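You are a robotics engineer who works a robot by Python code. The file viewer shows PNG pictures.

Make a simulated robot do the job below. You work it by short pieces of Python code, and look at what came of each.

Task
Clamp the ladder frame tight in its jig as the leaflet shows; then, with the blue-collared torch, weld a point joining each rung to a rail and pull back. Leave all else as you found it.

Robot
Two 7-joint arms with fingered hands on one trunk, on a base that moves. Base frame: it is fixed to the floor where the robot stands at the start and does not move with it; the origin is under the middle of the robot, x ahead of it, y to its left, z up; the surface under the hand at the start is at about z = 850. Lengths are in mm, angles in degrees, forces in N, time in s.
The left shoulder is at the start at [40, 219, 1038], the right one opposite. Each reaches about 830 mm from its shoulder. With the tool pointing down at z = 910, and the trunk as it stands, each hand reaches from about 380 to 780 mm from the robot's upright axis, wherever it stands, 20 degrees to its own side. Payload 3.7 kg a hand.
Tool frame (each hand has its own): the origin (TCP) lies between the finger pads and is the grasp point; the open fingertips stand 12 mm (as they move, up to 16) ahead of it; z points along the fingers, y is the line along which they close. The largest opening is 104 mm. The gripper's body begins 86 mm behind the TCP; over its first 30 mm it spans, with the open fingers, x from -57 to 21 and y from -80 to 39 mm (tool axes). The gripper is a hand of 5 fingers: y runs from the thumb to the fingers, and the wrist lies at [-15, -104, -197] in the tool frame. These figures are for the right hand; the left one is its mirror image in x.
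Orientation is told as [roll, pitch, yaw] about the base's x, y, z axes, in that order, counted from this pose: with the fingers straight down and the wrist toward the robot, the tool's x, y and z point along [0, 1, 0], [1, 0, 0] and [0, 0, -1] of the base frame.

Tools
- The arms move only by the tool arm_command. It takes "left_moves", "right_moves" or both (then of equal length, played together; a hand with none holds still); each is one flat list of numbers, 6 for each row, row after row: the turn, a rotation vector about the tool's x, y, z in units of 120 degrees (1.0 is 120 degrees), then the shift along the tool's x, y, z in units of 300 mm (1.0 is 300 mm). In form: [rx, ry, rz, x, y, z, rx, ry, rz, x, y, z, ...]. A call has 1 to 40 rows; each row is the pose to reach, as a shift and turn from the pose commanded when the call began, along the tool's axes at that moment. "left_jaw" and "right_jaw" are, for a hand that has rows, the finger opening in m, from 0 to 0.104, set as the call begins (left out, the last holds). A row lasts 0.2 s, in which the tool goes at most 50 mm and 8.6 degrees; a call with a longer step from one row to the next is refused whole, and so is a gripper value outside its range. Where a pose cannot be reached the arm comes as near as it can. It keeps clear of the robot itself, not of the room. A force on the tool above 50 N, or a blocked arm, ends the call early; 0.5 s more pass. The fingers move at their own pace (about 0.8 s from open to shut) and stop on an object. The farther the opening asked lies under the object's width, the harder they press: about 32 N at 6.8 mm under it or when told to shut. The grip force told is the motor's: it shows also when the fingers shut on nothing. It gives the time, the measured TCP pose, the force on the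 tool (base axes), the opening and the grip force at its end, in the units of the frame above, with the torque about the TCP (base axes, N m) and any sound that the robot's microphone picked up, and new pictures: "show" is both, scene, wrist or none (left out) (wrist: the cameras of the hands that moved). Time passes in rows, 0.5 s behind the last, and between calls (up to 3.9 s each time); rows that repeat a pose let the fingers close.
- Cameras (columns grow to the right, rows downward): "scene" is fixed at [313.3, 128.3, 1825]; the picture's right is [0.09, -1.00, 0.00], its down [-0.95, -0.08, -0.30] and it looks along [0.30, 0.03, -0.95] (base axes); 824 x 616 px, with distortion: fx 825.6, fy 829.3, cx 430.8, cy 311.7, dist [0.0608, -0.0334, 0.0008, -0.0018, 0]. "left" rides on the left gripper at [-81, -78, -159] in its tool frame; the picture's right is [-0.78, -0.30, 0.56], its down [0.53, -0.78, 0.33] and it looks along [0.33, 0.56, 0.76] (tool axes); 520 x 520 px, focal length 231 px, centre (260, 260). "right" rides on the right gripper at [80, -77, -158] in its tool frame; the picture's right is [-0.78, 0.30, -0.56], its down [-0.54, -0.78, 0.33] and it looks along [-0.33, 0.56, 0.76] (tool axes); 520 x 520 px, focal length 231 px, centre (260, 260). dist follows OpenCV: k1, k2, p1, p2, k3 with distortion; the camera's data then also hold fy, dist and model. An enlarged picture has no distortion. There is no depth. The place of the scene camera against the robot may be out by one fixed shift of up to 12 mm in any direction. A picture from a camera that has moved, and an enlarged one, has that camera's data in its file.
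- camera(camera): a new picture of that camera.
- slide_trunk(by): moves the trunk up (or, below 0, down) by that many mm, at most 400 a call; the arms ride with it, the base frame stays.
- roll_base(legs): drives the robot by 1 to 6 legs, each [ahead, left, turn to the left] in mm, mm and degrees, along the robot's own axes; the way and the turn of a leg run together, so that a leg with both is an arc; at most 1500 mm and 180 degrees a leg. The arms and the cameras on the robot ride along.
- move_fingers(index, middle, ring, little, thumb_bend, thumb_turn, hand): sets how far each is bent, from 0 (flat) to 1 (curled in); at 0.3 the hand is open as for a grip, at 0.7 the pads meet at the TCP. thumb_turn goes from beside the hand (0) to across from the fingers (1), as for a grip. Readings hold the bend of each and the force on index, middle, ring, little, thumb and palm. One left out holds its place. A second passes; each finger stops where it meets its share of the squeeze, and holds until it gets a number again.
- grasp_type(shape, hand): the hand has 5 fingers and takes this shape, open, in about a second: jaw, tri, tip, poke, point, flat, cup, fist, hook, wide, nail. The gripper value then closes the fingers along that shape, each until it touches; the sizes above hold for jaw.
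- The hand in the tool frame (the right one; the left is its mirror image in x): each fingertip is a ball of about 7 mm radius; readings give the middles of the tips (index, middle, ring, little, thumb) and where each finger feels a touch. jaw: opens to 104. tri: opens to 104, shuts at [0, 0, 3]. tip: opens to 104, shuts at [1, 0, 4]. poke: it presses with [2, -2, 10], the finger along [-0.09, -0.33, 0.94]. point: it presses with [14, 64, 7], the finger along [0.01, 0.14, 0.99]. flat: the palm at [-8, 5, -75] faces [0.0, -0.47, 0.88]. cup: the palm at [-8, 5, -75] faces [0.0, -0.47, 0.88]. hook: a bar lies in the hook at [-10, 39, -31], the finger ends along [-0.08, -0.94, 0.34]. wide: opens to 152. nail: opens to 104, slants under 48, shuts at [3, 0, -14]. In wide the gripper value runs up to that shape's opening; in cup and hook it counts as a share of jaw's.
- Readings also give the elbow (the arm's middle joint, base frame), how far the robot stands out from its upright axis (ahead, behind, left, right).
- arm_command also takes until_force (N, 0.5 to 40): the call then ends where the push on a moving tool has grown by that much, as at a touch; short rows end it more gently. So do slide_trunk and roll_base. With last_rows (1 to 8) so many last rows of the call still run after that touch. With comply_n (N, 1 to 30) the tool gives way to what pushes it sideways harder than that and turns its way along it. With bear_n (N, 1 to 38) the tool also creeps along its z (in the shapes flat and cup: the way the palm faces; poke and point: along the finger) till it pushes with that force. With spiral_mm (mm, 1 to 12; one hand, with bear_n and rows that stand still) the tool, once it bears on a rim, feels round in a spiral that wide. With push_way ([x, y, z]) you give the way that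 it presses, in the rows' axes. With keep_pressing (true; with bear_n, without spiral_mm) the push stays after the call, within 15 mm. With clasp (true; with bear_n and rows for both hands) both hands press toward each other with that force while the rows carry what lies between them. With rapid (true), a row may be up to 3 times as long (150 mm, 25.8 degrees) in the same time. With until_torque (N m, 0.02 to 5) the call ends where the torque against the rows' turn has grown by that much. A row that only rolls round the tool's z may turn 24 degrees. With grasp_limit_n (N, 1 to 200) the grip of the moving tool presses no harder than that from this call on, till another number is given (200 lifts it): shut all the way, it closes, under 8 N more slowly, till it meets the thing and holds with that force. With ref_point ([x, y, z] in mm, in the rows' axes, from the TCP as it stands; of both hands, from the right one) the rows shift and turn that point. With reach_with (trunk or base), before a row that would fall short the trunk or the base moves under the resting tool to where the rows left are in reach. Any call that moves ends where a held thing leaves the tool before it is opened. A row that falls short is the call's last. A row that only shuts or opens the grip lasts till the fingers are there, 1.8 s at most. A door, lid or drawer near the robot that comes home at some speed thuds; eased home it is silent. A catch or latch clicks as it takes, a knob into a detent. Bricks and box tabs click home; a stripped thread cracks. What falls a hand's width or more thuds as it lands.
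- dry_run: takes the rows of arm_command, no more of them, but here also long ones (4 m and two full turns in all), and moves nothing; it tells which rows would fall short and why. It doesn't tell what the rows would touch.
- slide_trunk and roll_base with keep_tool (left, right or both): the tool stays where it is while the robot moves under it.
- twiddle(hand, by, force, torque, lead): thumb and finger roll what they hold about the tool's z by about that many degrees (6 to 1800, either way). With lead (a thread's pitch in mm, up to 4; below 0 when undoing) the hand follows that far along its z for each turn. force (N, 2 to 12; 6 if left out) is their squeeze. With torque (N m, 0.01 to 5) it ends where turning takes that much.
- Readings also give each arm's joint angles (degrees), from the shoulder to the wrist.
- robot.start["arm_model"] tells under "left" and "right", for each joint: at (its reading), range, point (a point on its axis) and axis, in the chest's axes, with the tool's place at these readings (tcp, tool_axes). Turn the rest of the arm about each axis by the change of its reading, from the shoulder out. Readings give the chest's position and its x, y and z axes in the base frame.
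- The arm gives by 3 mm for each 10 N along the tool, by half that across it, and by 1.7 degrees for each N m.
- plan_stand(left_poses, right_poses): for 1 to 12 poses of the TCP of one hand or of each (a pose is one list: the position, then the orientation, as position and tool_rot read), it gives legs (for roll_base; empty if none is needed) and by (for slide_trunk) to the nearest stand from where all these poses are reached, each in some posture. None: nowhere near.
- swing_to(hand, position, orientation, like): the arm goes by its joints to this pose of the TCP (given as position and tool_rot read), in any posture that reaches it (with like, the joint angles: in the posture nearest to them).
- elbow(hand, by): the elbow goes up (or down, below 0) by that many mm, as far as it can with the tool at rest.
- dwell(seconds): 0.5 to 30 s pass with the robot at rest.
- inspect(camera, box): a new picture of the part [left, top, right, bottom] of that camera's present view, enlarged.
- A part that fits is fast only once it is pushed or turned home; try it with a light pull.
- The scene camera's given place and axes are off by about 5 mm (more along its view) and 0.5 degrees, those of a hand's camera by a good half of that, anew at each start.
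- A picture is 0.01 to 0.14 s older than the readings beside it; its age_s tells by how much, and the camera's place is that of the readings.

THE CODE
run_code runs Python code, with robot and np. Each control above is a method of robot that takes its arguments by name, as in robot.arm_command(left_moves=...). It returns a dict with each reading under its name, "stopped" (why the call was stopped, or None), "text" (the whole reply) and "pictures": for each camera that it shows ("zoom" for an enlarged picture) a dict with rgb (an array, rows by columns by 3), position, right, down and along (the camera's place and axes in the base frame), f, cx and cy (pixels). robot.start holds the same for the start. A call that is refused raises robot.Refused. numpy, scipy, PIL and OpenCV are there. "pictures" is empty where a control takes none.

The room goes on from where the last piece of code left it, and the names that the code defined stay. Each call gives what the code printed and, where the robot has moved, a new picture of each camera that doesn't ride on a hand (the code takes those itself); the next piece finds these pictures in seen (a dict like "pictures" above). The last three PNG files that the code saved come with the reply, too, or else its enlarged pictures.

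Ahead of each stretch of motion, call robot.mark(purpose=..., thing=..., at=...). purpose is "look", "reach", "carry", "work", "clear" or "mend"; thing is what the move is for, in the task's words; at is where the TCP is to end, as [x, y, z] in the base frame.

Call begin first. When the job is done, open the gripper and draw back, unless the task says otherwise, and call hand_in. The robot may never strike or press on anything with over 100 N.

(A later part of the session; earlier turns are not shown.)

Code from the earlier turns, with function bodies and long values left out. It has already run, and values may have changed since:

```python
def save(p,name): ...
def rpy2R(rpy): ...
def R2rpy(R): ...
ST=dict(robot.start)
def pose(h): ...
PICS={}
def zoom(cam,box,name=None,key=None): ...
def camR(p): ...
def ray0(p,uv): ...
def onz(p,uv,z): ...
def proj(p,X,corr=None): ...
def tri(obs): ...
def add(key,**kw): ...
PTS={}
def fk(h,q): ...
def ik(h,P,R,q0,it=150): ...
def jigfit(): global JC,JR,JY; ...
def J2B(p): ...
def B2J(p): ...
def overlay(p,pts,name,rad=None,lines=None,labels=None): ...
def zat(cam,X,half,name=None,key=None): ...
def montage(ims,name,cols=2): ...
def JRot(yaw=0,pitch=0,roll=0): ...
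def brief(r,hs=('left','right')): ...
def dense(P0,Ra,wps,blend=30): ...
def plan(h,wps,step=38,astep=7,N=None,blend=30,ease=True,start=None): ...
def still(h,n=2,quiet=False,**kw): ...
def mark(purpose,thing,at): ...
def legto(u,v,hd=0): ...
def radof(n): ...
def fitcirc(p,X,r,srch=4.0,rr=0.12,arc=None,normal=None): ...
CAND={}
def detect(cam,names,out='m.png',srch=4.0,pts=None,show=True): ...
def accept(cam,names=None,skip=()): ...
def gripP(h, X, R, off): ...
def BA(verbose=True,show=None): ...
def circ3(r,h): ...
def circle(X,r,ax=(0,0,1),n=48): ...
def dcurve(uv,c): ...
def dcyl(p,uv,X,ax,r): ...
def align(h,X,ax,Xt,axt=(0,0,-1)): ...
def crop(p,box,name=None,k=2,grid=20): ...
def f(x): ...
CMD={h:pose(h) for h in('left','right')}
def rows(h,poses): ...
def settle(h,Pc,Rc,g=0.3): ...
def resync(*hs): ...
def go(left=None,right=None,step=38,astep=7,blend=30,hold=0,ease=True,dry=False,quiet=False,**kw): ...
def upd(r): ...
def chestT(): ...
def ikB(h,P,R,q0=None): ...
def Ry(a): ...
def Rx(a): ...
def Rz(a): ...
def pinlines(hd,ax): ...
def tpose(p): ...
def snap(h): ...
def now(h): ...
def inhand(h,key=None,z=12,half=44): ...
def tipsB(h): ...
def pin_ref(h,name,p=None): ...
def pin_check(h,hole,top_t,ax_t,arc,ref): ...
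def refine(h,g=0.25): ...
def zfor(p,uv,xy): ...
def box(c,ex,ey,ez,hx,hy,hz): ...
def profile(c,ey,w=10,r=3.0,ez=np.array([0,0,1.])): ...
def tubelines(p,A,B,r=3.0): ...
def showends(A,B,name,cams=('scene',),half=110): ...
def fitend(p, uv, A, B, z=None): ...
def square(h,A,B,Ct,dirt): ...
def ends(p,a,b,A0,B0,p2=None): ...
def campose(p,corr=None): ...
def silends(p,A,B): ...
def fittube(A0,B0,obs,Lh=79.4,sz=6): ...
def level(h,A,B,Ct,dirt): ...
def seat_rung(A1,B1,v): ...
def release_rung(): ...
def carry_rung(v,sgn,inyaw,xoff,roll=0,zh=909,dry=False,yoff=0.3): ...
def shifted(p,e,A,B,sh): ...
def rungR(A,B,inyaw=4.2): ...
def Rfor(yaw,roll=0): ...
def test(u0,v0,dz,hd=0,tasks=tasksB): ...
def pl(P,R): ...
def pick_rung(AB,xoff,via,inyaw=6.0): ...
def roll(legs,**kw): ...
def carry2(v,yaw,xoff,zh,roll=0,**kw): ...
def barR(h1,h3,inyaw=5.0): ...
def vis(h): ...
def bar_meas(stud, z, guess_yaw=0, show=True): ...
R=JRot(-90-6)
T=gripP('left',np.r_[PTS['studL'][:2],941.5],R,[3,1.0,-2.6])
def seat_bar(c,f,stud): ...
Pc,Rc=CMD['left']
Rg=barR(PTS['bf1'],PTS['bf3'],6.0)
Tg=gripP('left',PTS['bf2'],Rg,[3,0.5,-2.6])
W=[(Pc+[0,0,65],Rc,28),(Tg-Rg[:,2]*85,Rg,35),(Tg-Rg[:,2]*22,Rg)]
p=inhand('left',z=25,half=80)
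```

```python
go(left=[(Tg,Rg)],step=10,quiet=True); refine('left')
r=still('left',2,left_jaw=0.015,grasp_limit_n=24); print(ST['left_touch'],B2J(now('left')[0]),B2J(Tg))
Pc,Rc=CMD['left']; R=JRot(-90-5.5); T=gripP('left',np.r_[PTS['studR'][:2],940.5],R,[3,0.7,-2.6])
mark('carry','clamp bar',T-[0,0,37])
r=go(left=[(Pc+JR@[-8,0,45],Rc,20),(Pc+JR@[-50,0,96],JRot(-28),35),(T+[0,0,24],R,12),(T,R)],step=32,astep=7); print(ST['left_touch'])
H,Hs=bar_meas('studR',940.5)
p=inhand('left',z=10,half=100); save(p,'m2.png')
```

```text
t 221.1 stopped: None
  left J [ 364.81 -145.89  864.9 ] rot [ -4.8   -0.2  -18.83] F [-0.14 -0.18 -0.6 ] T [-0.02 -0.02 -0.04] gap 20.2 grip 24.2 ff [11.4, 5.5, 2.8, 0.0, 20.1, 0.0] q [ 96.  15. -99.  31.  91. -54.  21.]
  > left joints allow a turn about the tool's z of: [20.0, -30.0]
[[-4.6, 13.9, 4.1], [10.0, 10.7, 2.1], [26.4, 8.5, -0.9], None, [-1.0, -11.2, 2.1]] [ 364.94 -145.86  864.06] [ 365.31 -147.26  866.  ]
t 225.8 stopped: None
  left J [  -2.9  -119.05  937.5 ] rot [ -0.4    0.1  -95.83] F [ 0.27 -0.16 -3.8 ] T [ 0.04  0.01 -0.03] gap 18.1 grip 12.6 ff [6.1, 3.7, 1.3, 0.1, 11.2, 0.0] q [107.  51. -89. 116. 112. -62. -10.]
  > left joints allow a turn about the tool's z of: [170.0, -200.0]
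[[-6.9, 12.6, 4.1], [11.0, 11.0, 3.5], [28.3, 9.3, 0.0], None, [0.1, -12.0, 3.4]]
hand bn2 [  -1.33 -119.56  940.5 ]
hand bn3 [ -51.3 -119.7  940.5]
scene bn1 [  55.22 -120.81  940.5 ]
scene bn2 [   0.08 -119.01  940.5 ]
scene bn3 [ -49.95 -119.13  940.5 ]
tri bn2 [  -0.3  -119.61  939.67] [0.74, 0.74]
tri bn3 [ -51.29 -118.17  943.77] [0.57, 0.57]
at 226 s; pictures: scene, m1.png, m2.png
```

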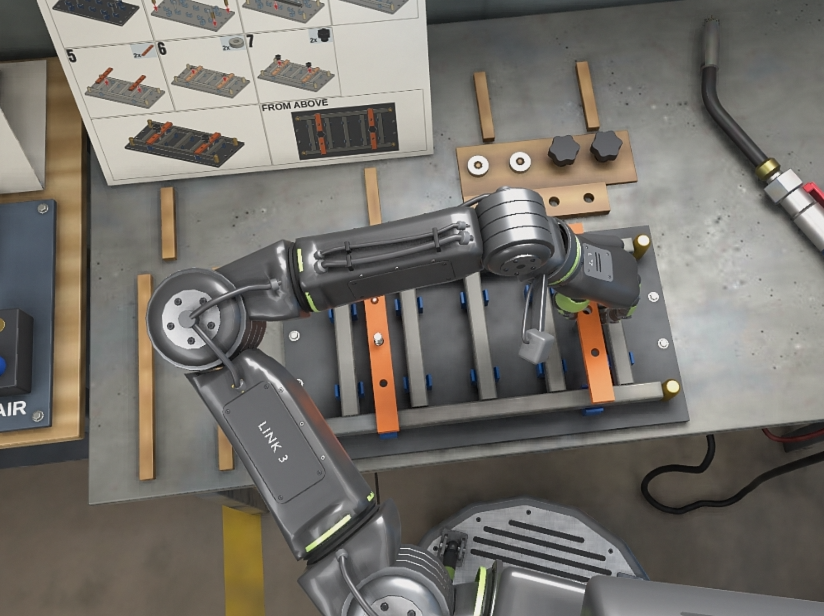

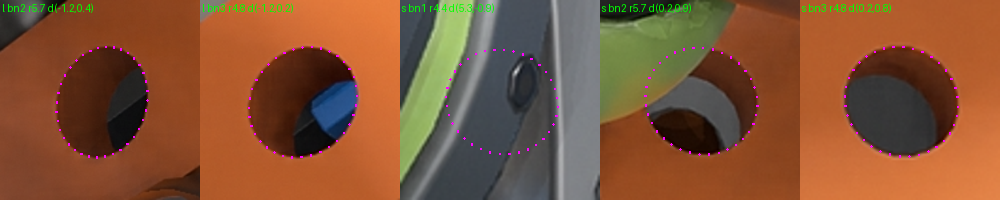

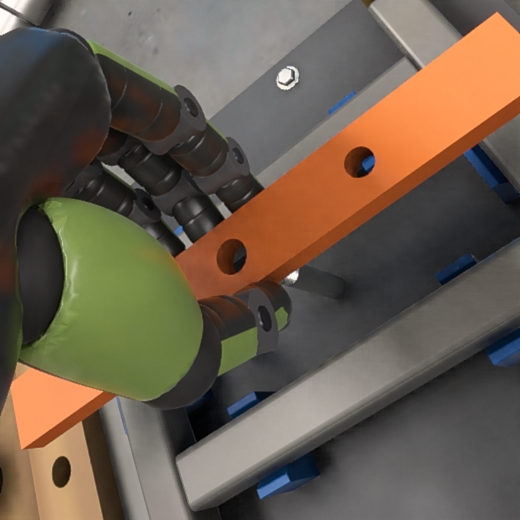

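```python
seat_bar(J2B([0.0,-119.15,940.3]),J2B([-50.0,-119.27,940.3]),'studR')
p=inhand('left',z=10,half=100); save(p,'m2.png')
PICS['L_knob']=zat('left',J2B([231,-167,880]),60,'m1.png'); save(snap('left'),'m3.png')
```

```text
turn -0.13750960681334506 shift [-0.12 -0.78 -2.  ]
t 228.7 stopped: None
  left J [  -2.85 -120.79  900.2 ] rot [  0.    -0.1  -95.83] F [ 0.64 -0.85  2.7 ] T [-0.01 -0.03 -0.02] gap 17.2 grip 14.6 ff [8.6, 5.0, 2.6, 0.0, 16.3, 0.0] q [102.  52. -91. 118. 107. -58. -10.]
  > left joints allow a turn about the tool's z of: [170.0, -200.0]
[[-7.6, 12.8, 4.4], [11.0, 10.7, 2.8], [28.0, 9.0, -0.2], None, [0.2, -12.6, 3.4]] [  -2.37 -119.78  899.58]
at 229 s; pictures: scene, m2.png, m1.png, m3.png
```

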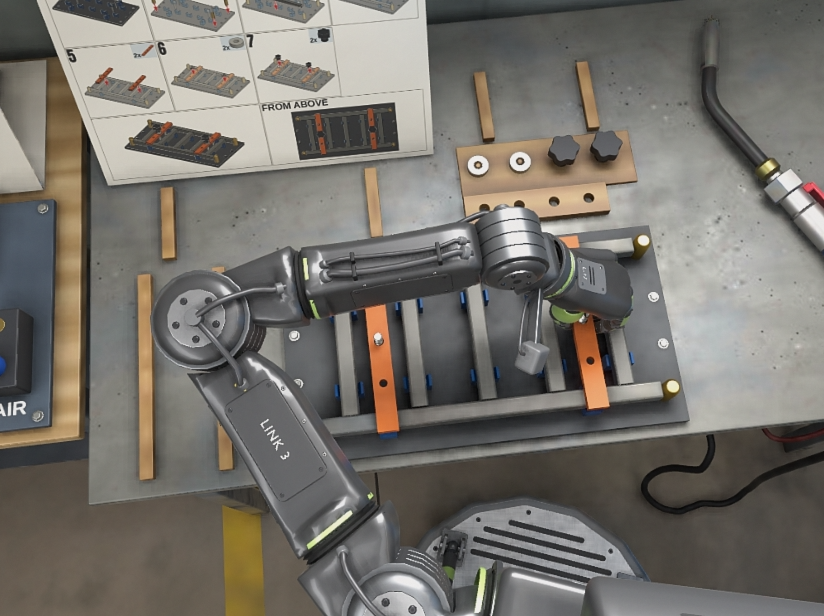

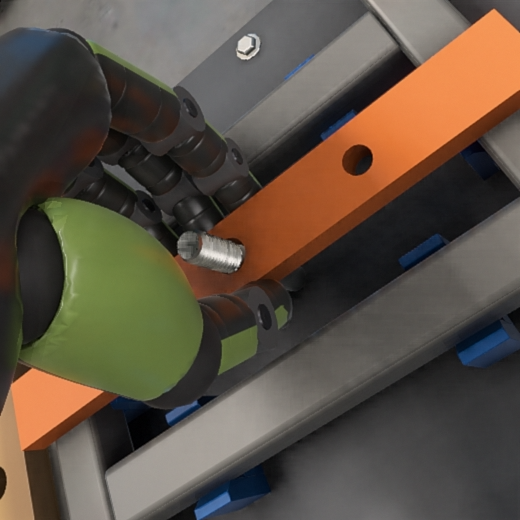

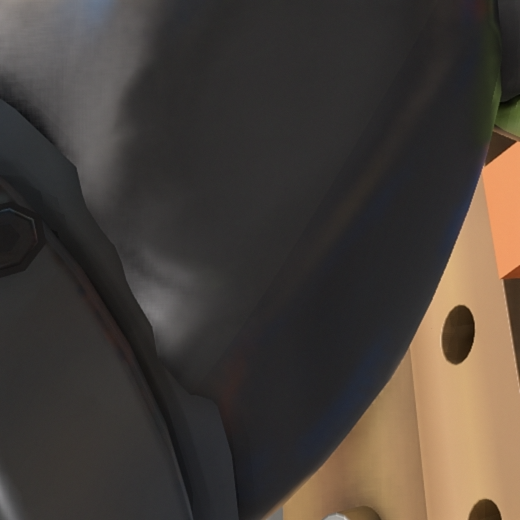

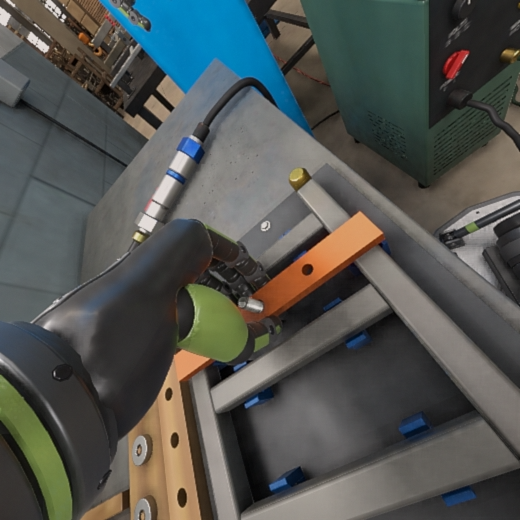

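```python
PICS['L_torch']=zoom('left',[110,60,290,260],'m3.png'); PICS['L_full1']=snap('left')
X,e=tri([(PICS['S0c'],(122,328)),(PICS['R0b'],(116,109)),(PICS['L0c'],(114,410))]); print('board',B2J(X),e)
p=zat('scene',PTS['w2'],52,None,'S_w2'); crop(p,(320,220,500,400),'m1.png',4)
p=zat('scene',J2B([231,-167,880]),52,'m2.png','S_kn')
```

```text
board [265.04  -5.72 854.22] [0.19, 0.23, 0.24]
at 229 s; pictures: m3.png, m1.png, m2.png
```

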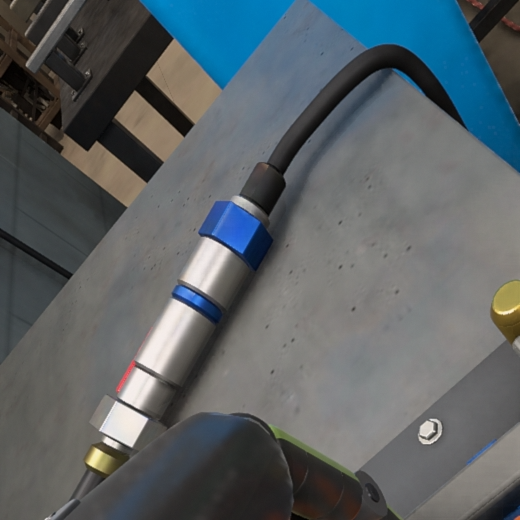

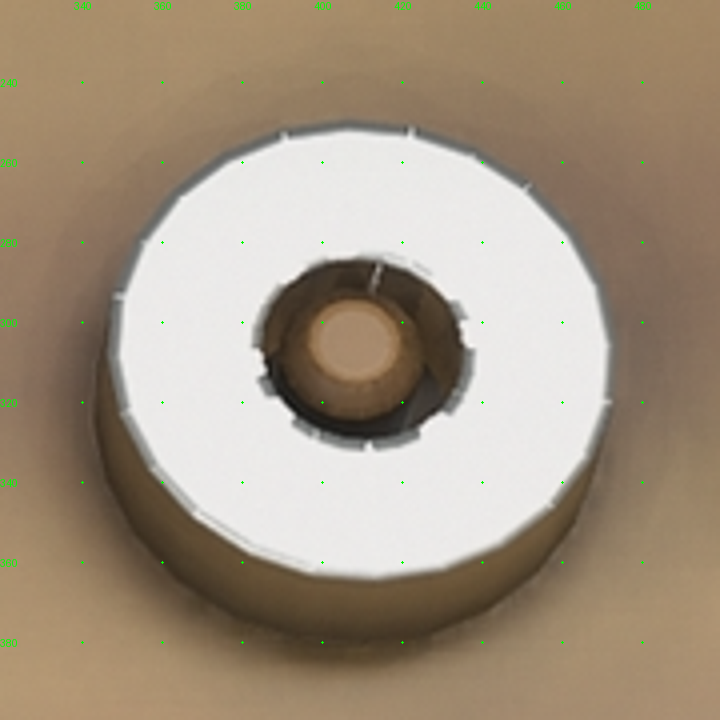

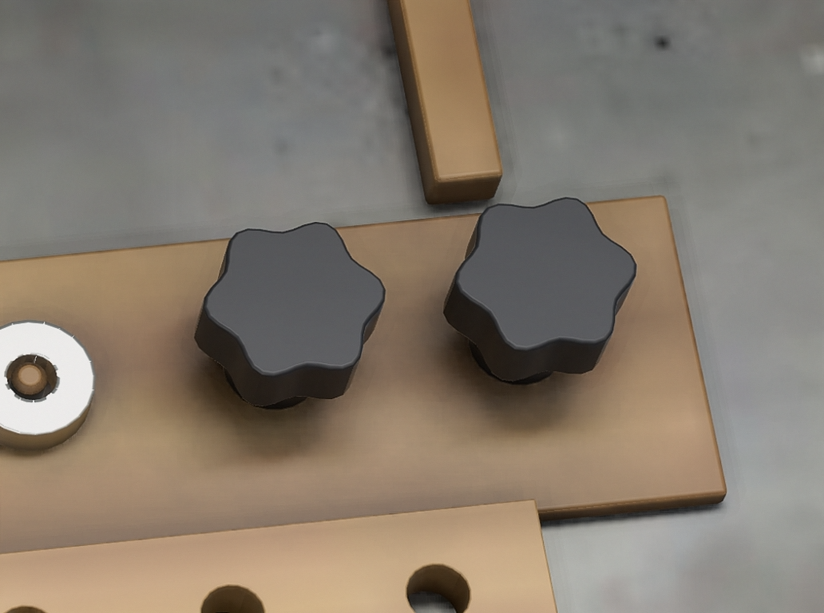

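```python
Pc,Rc=CMD['left']; mark('clear','clamp bar',Pc+[0,0,55])
still('left',1,left_jaw=0.035,quiet=True); refine('left'); Pc,Rc=CMD['left']
Rw=JRot(-40); Th=PTS['w2']+[0,0,60]
mark('reach','washer',PTS['w2'])
go(left=[(Pc+[0,0,68],Rc,28),(Th+[0,0,40],Rw,20),(Th,Rw)],step=38); refine('left')
r=upd(robot.grasp_type(shape='nail',hand='left')); print(ST['left_fingertips'],ST['left_finger_gap'])
detect('left',['w1','w2','pRR'],'m1.png')
```

```text
t 234.0 stopped: None
  left J [231.14 -84.59 921.2 ] rot [ -0.1    0.   -40.03] F [ 0.18 -0.14 -0.4 ] T [ 0.01  0.04 -0.01] gap 35.1 grip 0.0 ff [0.0, 0.0, 0.0, 0.1, 0.1, 0.1] q [107.  44. -99.  86.  88. -59.  24.]
  > left joints allow a turn about the tool's z of: [80.0, -130.0]
[[-0.9, 58.5, 2.6], [9.1, -3.9, -42.7], [25.0, -8.2, -49.3], [36.9, -9.4, -57.6], [-0.4, -59.5, 1.2]] 98.9
at 235 s; pictures: scene, m1.png
```

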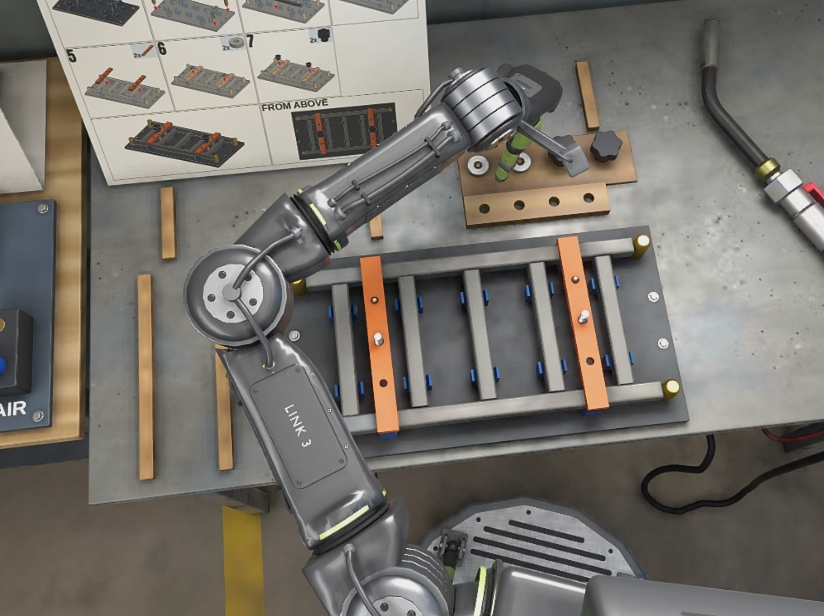

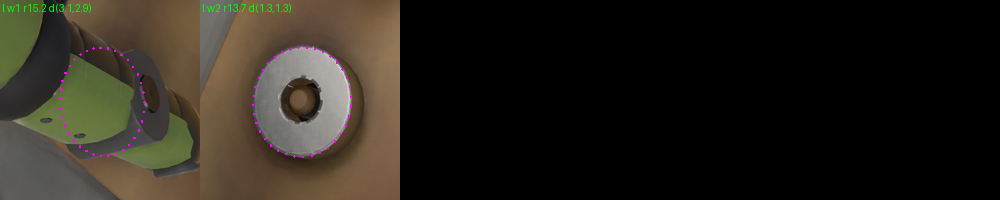

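```python
Th=PTS['w2']+[0,0,16]
go(left=[(Th,Rw)],step=12,left_jaw=0.038); refine('left')
print(ST['left_fingertips'],ST['left_bend'])
detect('left',['w1','w2'],'m1.png')
p=inhand('left',z=10,half=60); overlay(p,tipsB('left'),'m2.png',7)
```

```text
t 236.6 stopped: None
  left J [231.44 -85.57 876.9 ] rot [  0.     0.   -40.03] F [ 0.31 -0.47  0.1 ] T [-0.01 -0.02  0.02] gap 36.8 grip 0.1 ff [0.1, 0.0, 0.0, 0.0, 0.1, 0.1] q [ 102.   45. -100.   88.   83.  -55.   27.]
  > left joints allow a turn about the tool's z of: [80.0, -140.0]
[[-1.8, 24.7, -13.6], [8.9, -4.1, -47.9], [24.9, -7.1, -56.6], [35.3, -8.3, -61.9], [-2.9, -25.3, -15.1]] [0.68, 0.93, 0.95, 0.97, 0.46, 1.0]
at 237 s; pictures: scene, m1.png, m2.png
```

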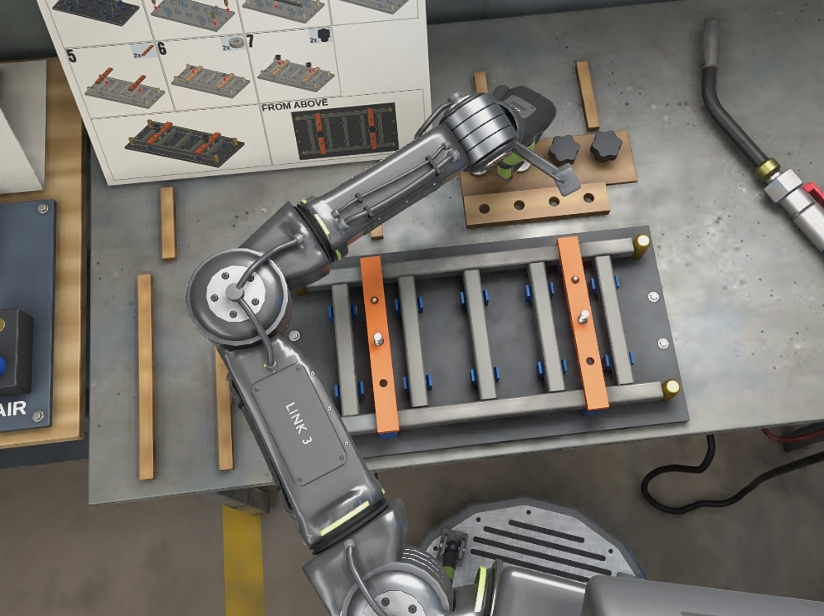

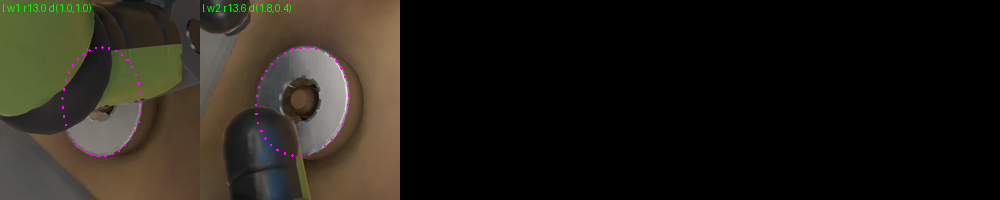

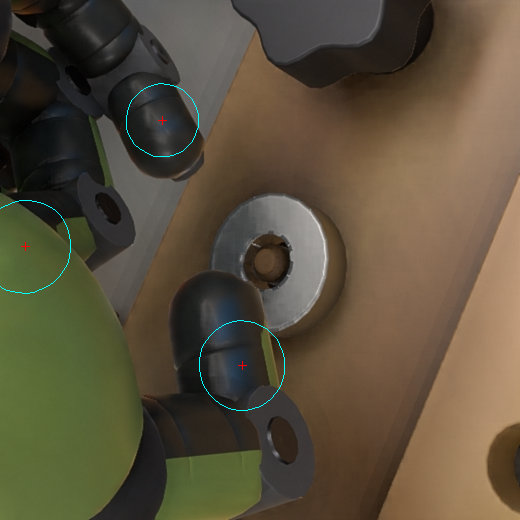

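```python
r=upd(robot.dwell(seconds=0.5)); print(ST['left_fingertips'],ST['left_bend'],ST['left_finger_gap'])
p=inhand('left',z=0,half=60); overlay(p,tipsB('left'),'m2.png',7)
p=zat('scene',now('left')[0],52); overlay(p,tipsB('left'),'m1.png',7)
p=zat('right',now('left')[0],44); overlay(p,tipsB('left'),'m3.png',7)
```

```text
[[-2.1, 26.5, -13.7], [9.1, -4.4, -46.7], [24.6, -6.8, -55.3], [36.4, -8.1, -61.5], [-1.7, -27.4, -14.3]] [0.66, 0.93, 0.95, 0.96, 0.45, 1.0] 38.5
at 237 s; pictures: scene, m2.png, m1.png, m3.png
```

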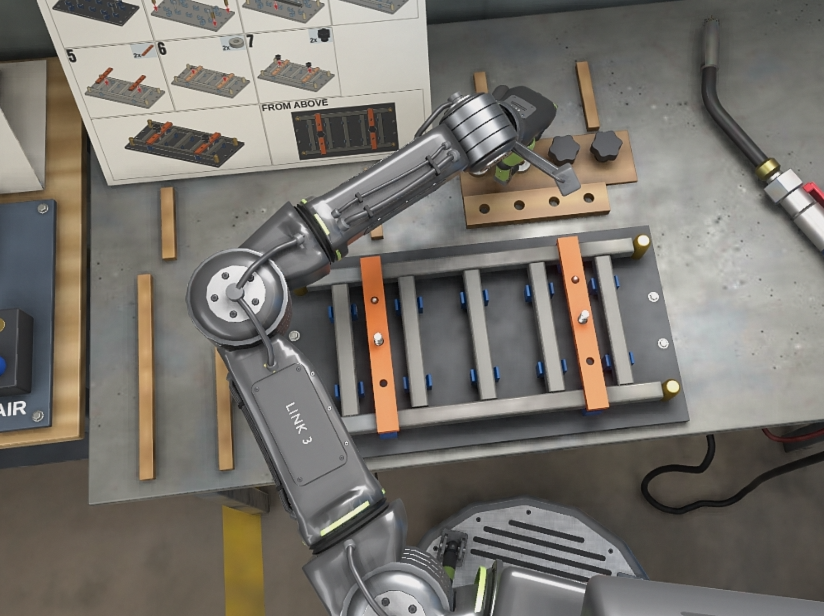

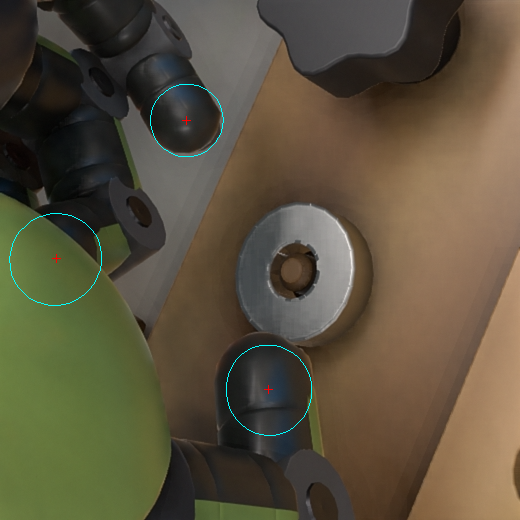

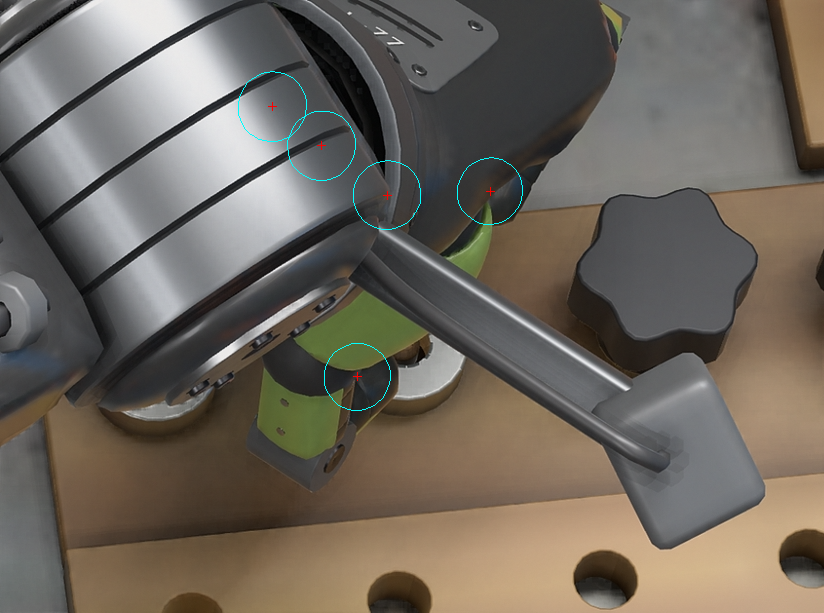

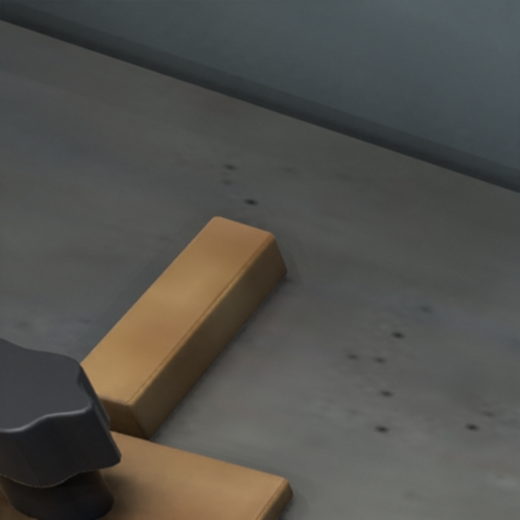

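```python
ph=inhand('left',z=0,half=60); psn=zat('scene',now('left')[0],52)
X,e=tri([(ph,(318,498)),(psn,(335,462))]); P,Rt=now('left'); print('thumb IP disc',Rt.T@(X-P),e)
print('block back edge',B2J(onz(psn,(200,538),863.5)),B2J(onz(psn,(700,488),863.5)))
for n,uv in dict(a=(585,300),b=(757,262),c=(700,190),d=(612,196)).items(): print(B2J(onz(psn,uv,886.5)))
```

```text
thumb IP disc [ -8.24 -47.93 -19.52] [1.61, 1.61]
block back edge [189.41 -34.37 863.5 ] [ 189.24 -144.15  863.5 ]
[ 225.24 -121.11  886.5 ]
[ 230.19 -159.47  886.5 ]
[ 248.75 -150.11  886.5 ]
[ 249.4  -130.89  886.5 ]
at 237 s; pictures: 987_zoom.png, 990_zoom.png
```

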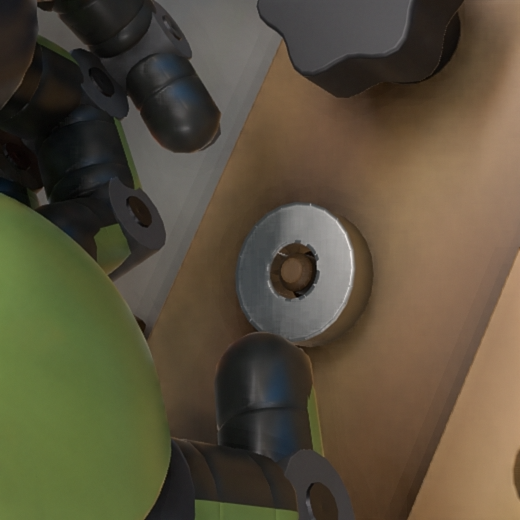

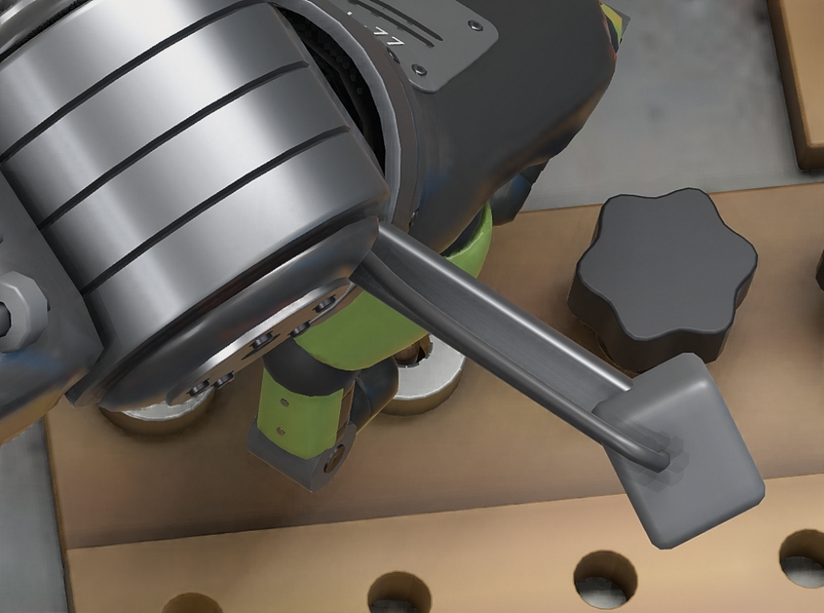

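```python
r=upd(robot.grasp_type(shape='tip',hand='left')); print(ST['left_fingertips'],ST['left_force'])
Rw=JRot(-32,-1.5); W2=PTS['w2']
go(left=[(W2+[0,0,14],Rw)],step=8,left_jaw=0.038,hold=2); refine('left')
print(ST['left_fingertips'])
detect('left',['w1','w2'],'m1.png')
p=inhand('left',z=10,half=60); overlay(p,tipsB('left'),'m2.png',7)
P,Rt=tpose(p); k,uv=CAND['left']['w2']; print('washer in tool',Rt.T@(onz(PICS[k],uv,W2[2])-P),B2J(P),B2J(CMD['left'][0]))
```

```text
[[-0.1, 57.0, 2.4], [9.1, -4.4, -46.7], [24.6, -6.8, -55.3], [36.4, -8.1, -61.5], [-1.3, -58.3, 2.6]] [-0.3, 0.6, 0.0]
t 239.7 stopped: None
  left J [231.64 -85.61 876.5 ] rot [ -0.1   -1.2  -31.73] F [ 0.33 -0.38 -0.4 ] T [-0.01 -0.04  0.04] gap 33.6 grip 0.1 ff [0.1, 0.0, 0.0, 0.0, 0.0, 0.1] q [ 105.   45. -103.   91.   76.  -56.   41.]
  > left joints allow a turn about the tool's z of: [90.0, -130.0]
[[0.2, 23.6, 4.5], [9.4, -4.5, -47.8], [25.1, -6.4, -56.2], [35.8, -7.5, -61.8], [0.1, -24.3, 3.0]]
washer in tool [ 0.98  0.69 14.11] [230.7  -84.79 877.25] [231.11 -85.24 877.03]
at 240 s; pictures: scene, m1.png, m2.png
```

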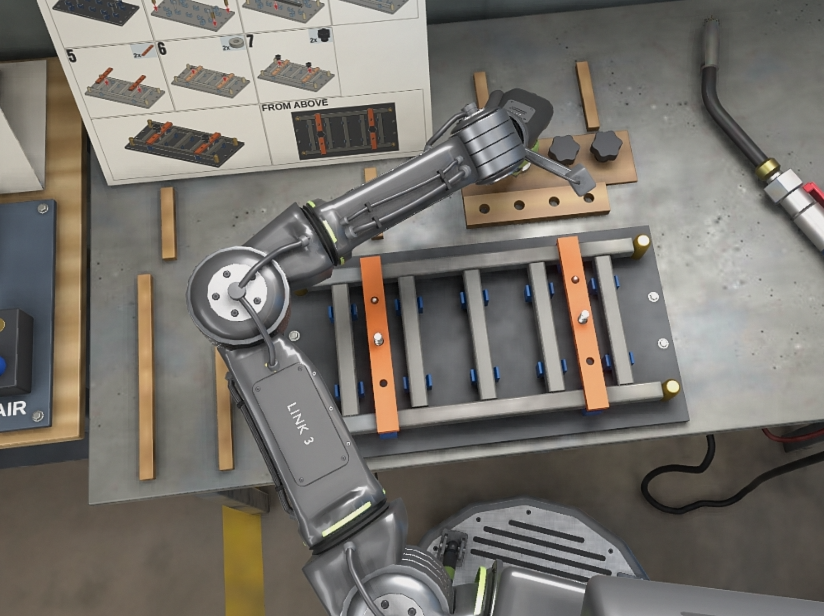

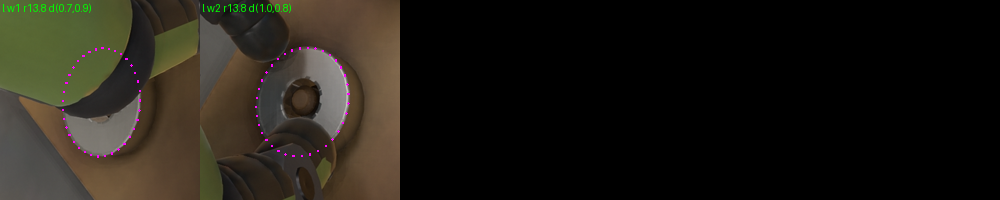

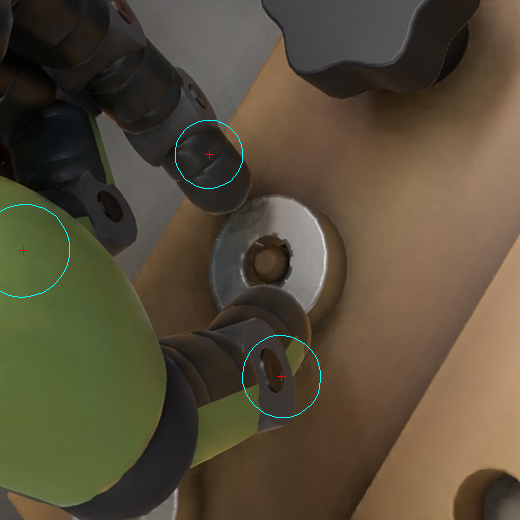

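```python
Pc,Rc=CMD['left']; T=np.r_[(W2+Rw@[0.3,0.2,0])[:2],861.5]
r=go(left=[(T+[0,0,10],Rw,2),(T,Rw)],step=3,ease=False,until_force=2.5); print(ST['left_touch'],ST['left_fingertips'],B2J(now('left')[0]))
p=inhand('left',z=5,half=60); overlay(p,tipsB('left'),'m2.png',7)
```

```text
t 241.2 stopped: stopped in row 5 (left hand): the force on the tool changed by as much as was asked; the commanded pose now lies on the row's line, as far along as the tool got
  left J [232.33 -85.25 868.7 ] rot [ -0.1   -1.2  -31.73] F [-0.15  0.24  0.3 ] T [ 0.01  0.02 -0.02] gap 38.4 grip 0.1 ff [0.0, 0.0, 0.1, 0.0, 0.5, 0.0] q [ 104.   45. -104.   91.   75.  -55.   41.]
  > left joints allow a turn about the tool's z of: [90.0, -130.0]
  > stopped in row 5 (left hand): the force on the tool changed by as much as was asked; the commanded pose now lies on the row's line, as far along as the tool got
[None, None, None, None, [-3.8, -29.6, 12.1]] [[-0.1, 25.6, 4.9], [9.5, -4.1, -46.7], [25.3, -7.2, -55.2], [35.8, -7.5, -61.8], [-0.6, -26.8, 2.6]] [230.06 -86.53 868.09]
at 241 s; pictures: scene, m2.png
```

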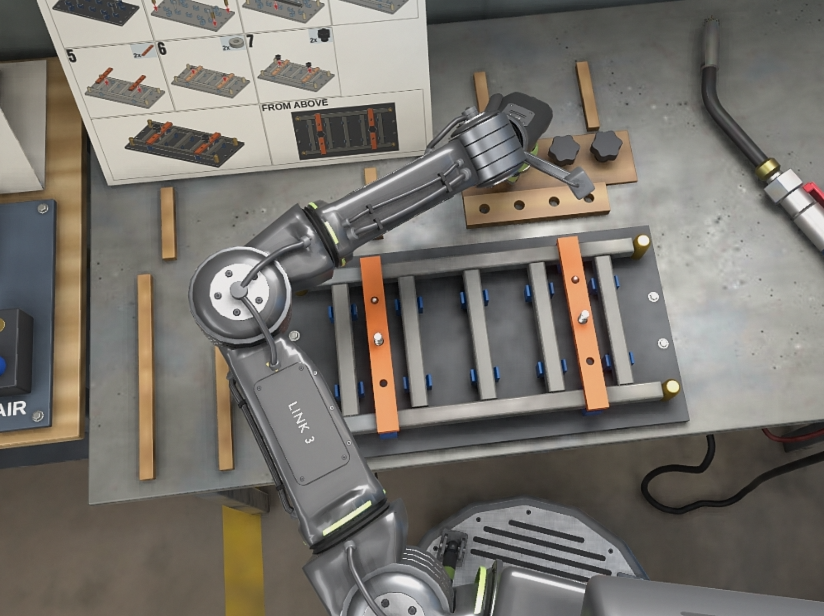

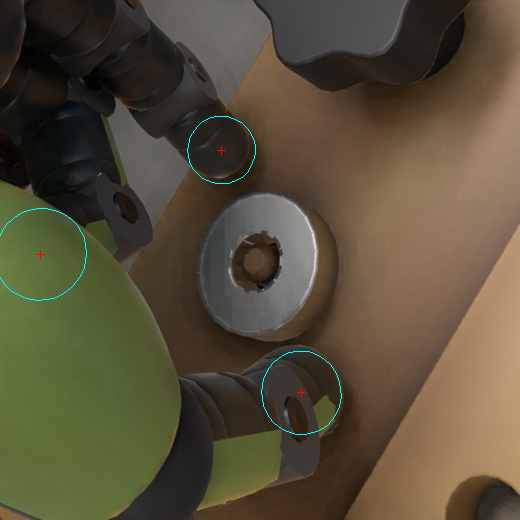

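```python
mark('work','washer',CMD['left'][0])
r=still('left',5,left_jaw=0.020,grasp_limit_n=6,bear_n=4); resync('left'); print(ST['left_touch'],ST['left_fingertips'])
Pc,Rc=CMD['left']
r=go(left=[(Pc+[0,0,7.5],Rc)],step=4,hold=2); print(ST['left_touch'],ST['left_fingertips'])
p=inhand('left',z=8,half=44); save(p,'m2.png'); wref=p
```

```text
t 243.8 stopped: None
  left J [232.38 -85.46 868.6 ] rot [ -0.1   -1.2  -31.73] F [-0.21  0.45  3.7 ] T [0.01 0.04 0.  ] gap 25.0 grip 6.0 ff [4.7, 0.0, 0.1, 0.1, 7.2, 0.0] q [ 104.   45. -103.   91.   75.  -55.   41.]
  > left joints allow a turn about the tool's z of: [100.0, -130.0]
[[-0.1, 12.9, 5.6], None, None, None, [-0.3, -17.0, 7.7]] [[-1.1, 18.2, 3.8], [8.8, -3.3, -58.6], [24.8, -5.4, -64.6], [36.8, -5.9, -69.8], [0.2, -20.1, 3.6]]
t 245.6 stopped: stopped in row 6 (left hand): the held thing left the tool; the commanded pose is now the measured one
  left J [231.3  -86.26 872.5 ] rot [ -0.1   -1.2  -31.73] F [ 0.3  -0.98  0.5 ] T [ 0.04 -0.04  0.02] gap 19.7 grip 0.0 ff [0.2, 0.0, 0.0, 0.0, 0.1, 0.1] q [ 104.   45. -103.   91.   76.  -56.   41.]
  > left joints allow a turn about the tool's z of: [100.0, -130.0]
  > stopped in row 6 (left hand): the held thing left the tool; the commanded pose is now the measured one
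[None, None, None, None, None] [[0.1, 17.6, 4.6], [8.9, -4.4, -48.5], [25.0, -6.1, -55.7], [35.4, -7.8, -62.2], [0.2, -17.9, 2.8]]
at 246 s; pictures: scene, m2.png
```

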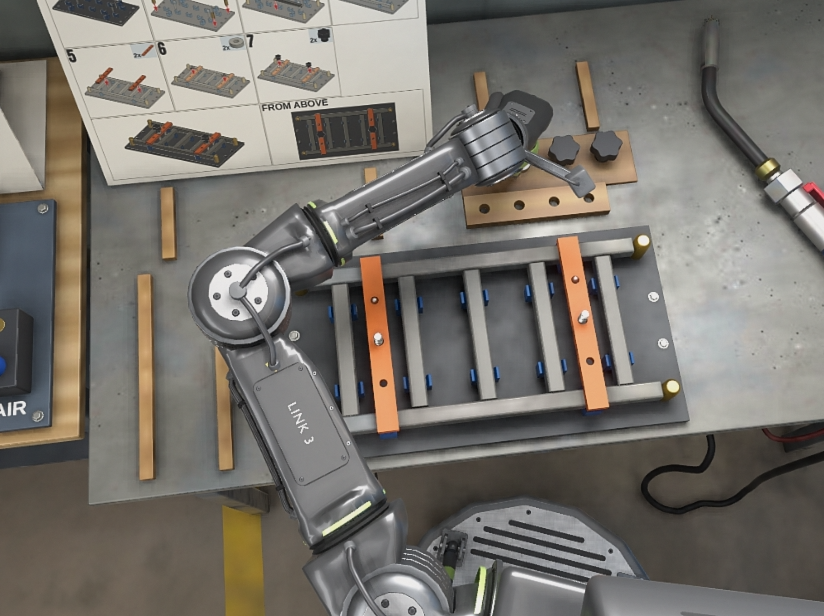

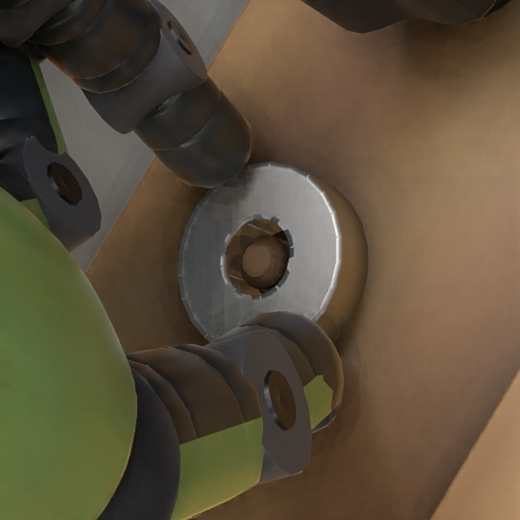

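```python
resync('left'); refine('left',0.5)
Rw=JRot(-52,2); mark('mend','washer',W2)
Tn=gripP('left',W2,Rw,[-2.2,-0.3,-14])   # tips' middle at the washer's top
go(left=[(Tn+[0,0,34],Rw)],step=10,astep=7,quiet=True)
r=upd(robot.grasp_type(shape='nail',hand='left'))
go(left=[(Tn+[0,0,16],Rw)],step=5,left_jaw=0.039,hold=5); refine('left'); print(ST['left_fingertips'])
detect('left',['w2'],'m1.png')
p=inhand('left',z=-5,half=60); overlay(p,tipsB('left'),'m2.png',7)
P,Rt=tpose(p); k,uv=CAND['left']['w2']; print('washer in tool',Rt.T@(onz(PICS[k],uv,W2[2])-P),B2J(P),B2J(CMD['left'][0]))
```

```text
t 250.3 stopped: None
  left J [233.38 -84.14 866.6 ] rot [ -0.2    1.8  -52.23] F [-0.47 -0.31 -0.1 ] T [-0.01  0.   -0.01] gap 38.2 grip 0.1 ff [0.0, 0.0, 0.1, 0.0, 0.0, 0.1] q [ 99.  45. -97.  82.  93. -55.   6.]
  > left joints allow a turn about the tool's z of: [70.0, -140.0]
[[-1.8, 26.7, -13.6], [9.8, -4.2, -48.0], [25.5, -7.5, -54.9], [36.3, -8.2, -61.2], [-1.7, -27.5, -15.4]]
washer in tool [-2.36  0.61  1.96] [232.31 -83.65 865.12] [232.75 -83.84 865.47]
at 250 s; pictures: scene, m1.png, m2.png
```

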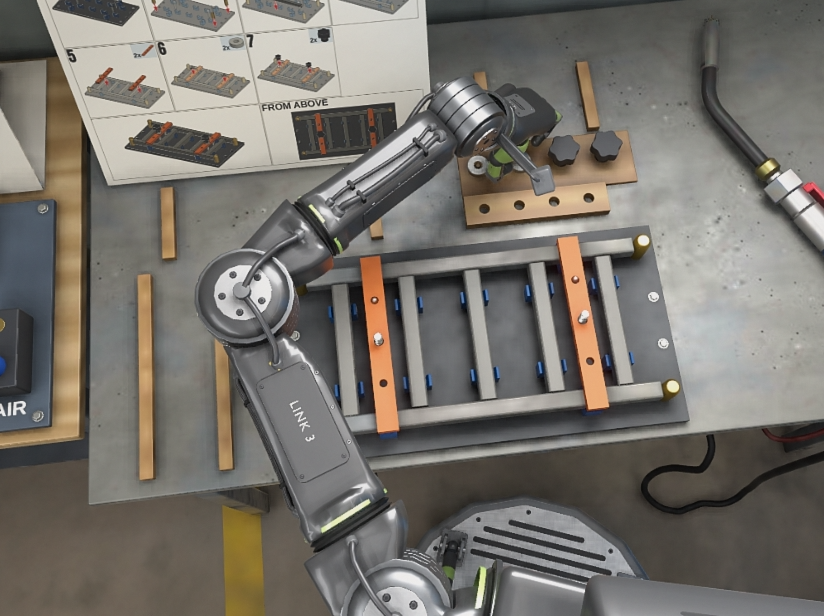

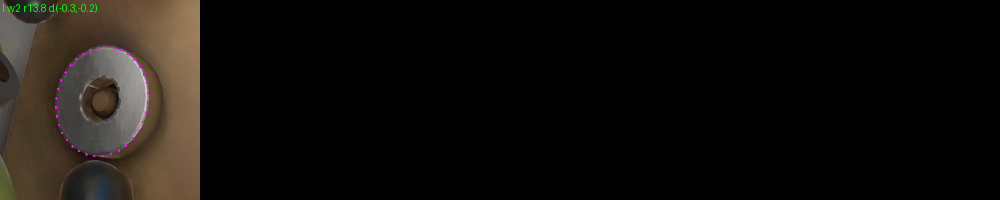

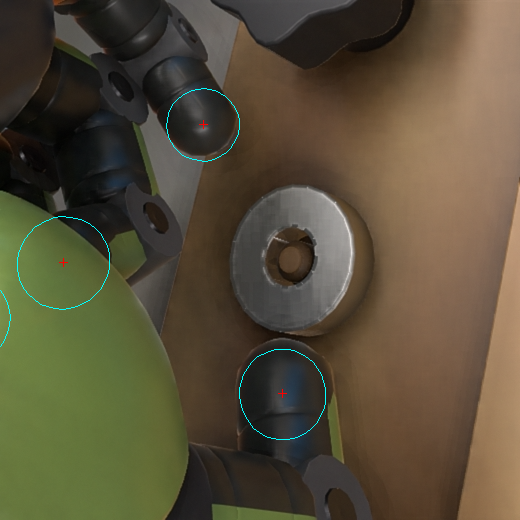

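```python
def nail_pick(Rw,Tn):
    r=go(left=[(Tn+[0,0,8],Rw,2),(Tn-[0,0,5],Rw)],step=4,ease=False,until_force=2.5); print(ST['left_touch'],B2J(now('left')[0]))
    mark('work','washer',CMD['left'][0])
    r=still('left',5,left_jaw=0.018,grasp_limit_n=6,bear_n=3); resync('left'); print(ST['left_touch'],ST['left_fingertips'])
    Pc,Rc=CMD['left']
    r=go(left=[(Pc+[0,0,8],Rc)],step=4); print(ST['left_touch'],ST['left_fingertips'])
Rw=JRot(-52,0.5); Tn=gripP('left',W2,Rw,[-2.0,0,-14])
nail_pick(Rw,Tn)
p=inhand('left',z=-10,half=44); save(p,'m2.png'); wref=p
```

```text
t 252.2 stopped: stopped in row 6 (left hand): the force on the tool changed by as much as was asked; the commanded pose now lies on the row's line, as far along as the tool got
  left J [232.79 -84.02 850.3 ] rot [  0.2    0.5  -51.93] F [0.33 0.13 1.6 ] T [-0.03 -0.04  0.03] gap 38.7 grip 0.1 ff [1.4, 0.0, 0.0, 0.0, 0.1, 0.0] q [ 99.  45. -99.  84.  92. -51.   7.]
  > left joints allow a turn about the tool's z of: [70.0, -150.0]
  > stopped in row 6 (left hand): the force on the tool changed by as much as was asked; the commanded pose now lies on the row's line, as far along as the tool got
[[-4.7, 23.4, -5.5], None, None, None, None] [232.37 -83.59 849.1 ]
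t 254.5 stopped: None
  left J [232.6  -83.47 850.1 ] rot [  0.2    0.4  -51.93] F [-1.17  0.25  1.6 ] T [-0.02  0.   -0.03] gap 22.0 grip 5.8 ff [7.6, 0.0, 0.0, 0.1, 6.7, 0.0] q [ 98.  46. -99.  84.  92. -51.   7.]
  > left joints allow a turn about the tool's z of: [70.0, -150.0]
[[-0.8, 13.6, -10.0], None, None, None, [-3.9, -14.0, -13.8]] [[-2.9, 17.8, -14.3], [9.3, -3.0, -58.7], [25.1, -4.8, -65.7], [35.7, -5.8, -69.9], [-3.4, -19.4, -14.4]]
t 255.9 stopped: None
  left J [233.02 -81.92 856.6 ] rot [  0.2    0.5  -51.93] F [ 0.53  0.09 -0.3 ] T [0.01 0.03 0.03] gap 21.3 grip 6.3 ff [5.5, 0.0, 0.0, 0.1, 5.1, 0.1] q [ 99.  46. -99.  84.  92. -52.   7.]
  > left joints allow a turn about the tool's z of: [70.0, -150.0]
[[-1.2, 12.8, -11.1], None, None, None, [-4.1, -14.3, -13.1]] [[-3.0, 18.8, -13.5], [9.3, -3.0, -58.7], [25.1, -4.8, -65.7], [35.7, -5.8, -69.9], [-3.4, -19.4, -14.4]]
at 256 s; pictures: scene, m2.png
```

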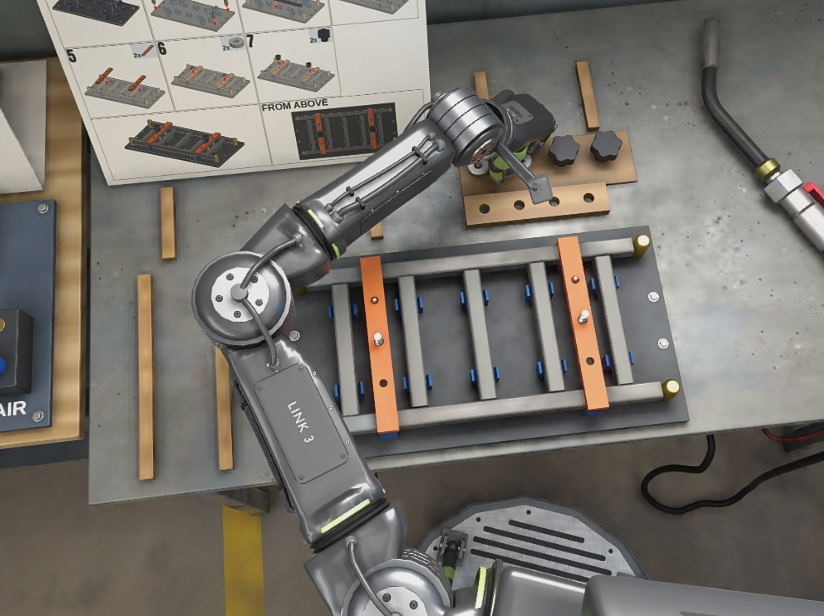

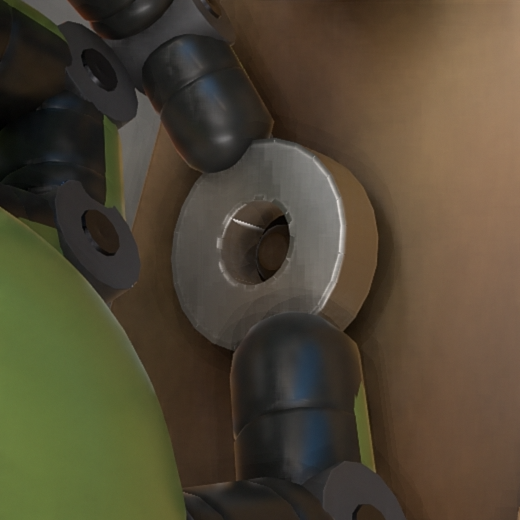

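```python
def washer_hover(stud,R,zt=938):
    Pc,Rc=CMD['left']; T=gripP('left',np.r_[PTS[stud][:2],zt],R,[-2.5,-0.5,-13.3])
    mark('carry','washer',T-[0,0,zt-912])
    r=go(left=[(Pc+[0,0,90],Rc,35),(T+[0,0,20],R,10),(T,R)],step=34); print(ST['left_touch'])
    pts={'w1':np.r_[PTS[stud][:2],zt]}; a=detect('left',['w1'],None,pts=pts); k,uv=CAND['left']['w1']; hw=(PICS[k],uv); print('hand',B2J(onz(*hw,zt)))
    ph=zat('left',pts['w1']-[0,0,10],44); psn=zat('scene',pts['w1'],52); S=PTS[stud]
    L=[circle(pts['w1'],13.6),circle(pts['w1'],5.7),circle(pts['w1']-[0,0,8],14),circle(S,4),circle(S-[0,0,10],5),circle(S*[1,1,0]+[0,0,903.3],5.6)]
    montage([overlay(ph,[],None,lines=L),overlay(psn,[],None,lines=L).crop((282,176,542,436)).resize((520,520))]+a,'m1.png',3)
    return hw,ph,psn
hw,ph,psn=washer_hover('studR',JRot(-52,0.5))
```

```text
t 258.8 stopped: None
  left J [   1.23 -119.81  923.6 ] rot [  0.1    0.6  -51.93] F [ 0.71 -0.05  0.1 ] T [ 0.03 -0.02 -0.01] gap 21.3 grip 6.0 ff [5.1, 0.0, 0.0, 0.1, 4.8, 0.0] q [116.  48. -98. 129.  82. -65.  55.]
  > left joints allow a turn about the tool's z of: [210.0, -160.0]
[[-1.4, 12.4, -10.5], None, None, None, [-4.4, -14.6, -13.5]]
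hand [  -2.71 -120.4   938.  ]
at 259 s; pictures: scene, m1.png
```

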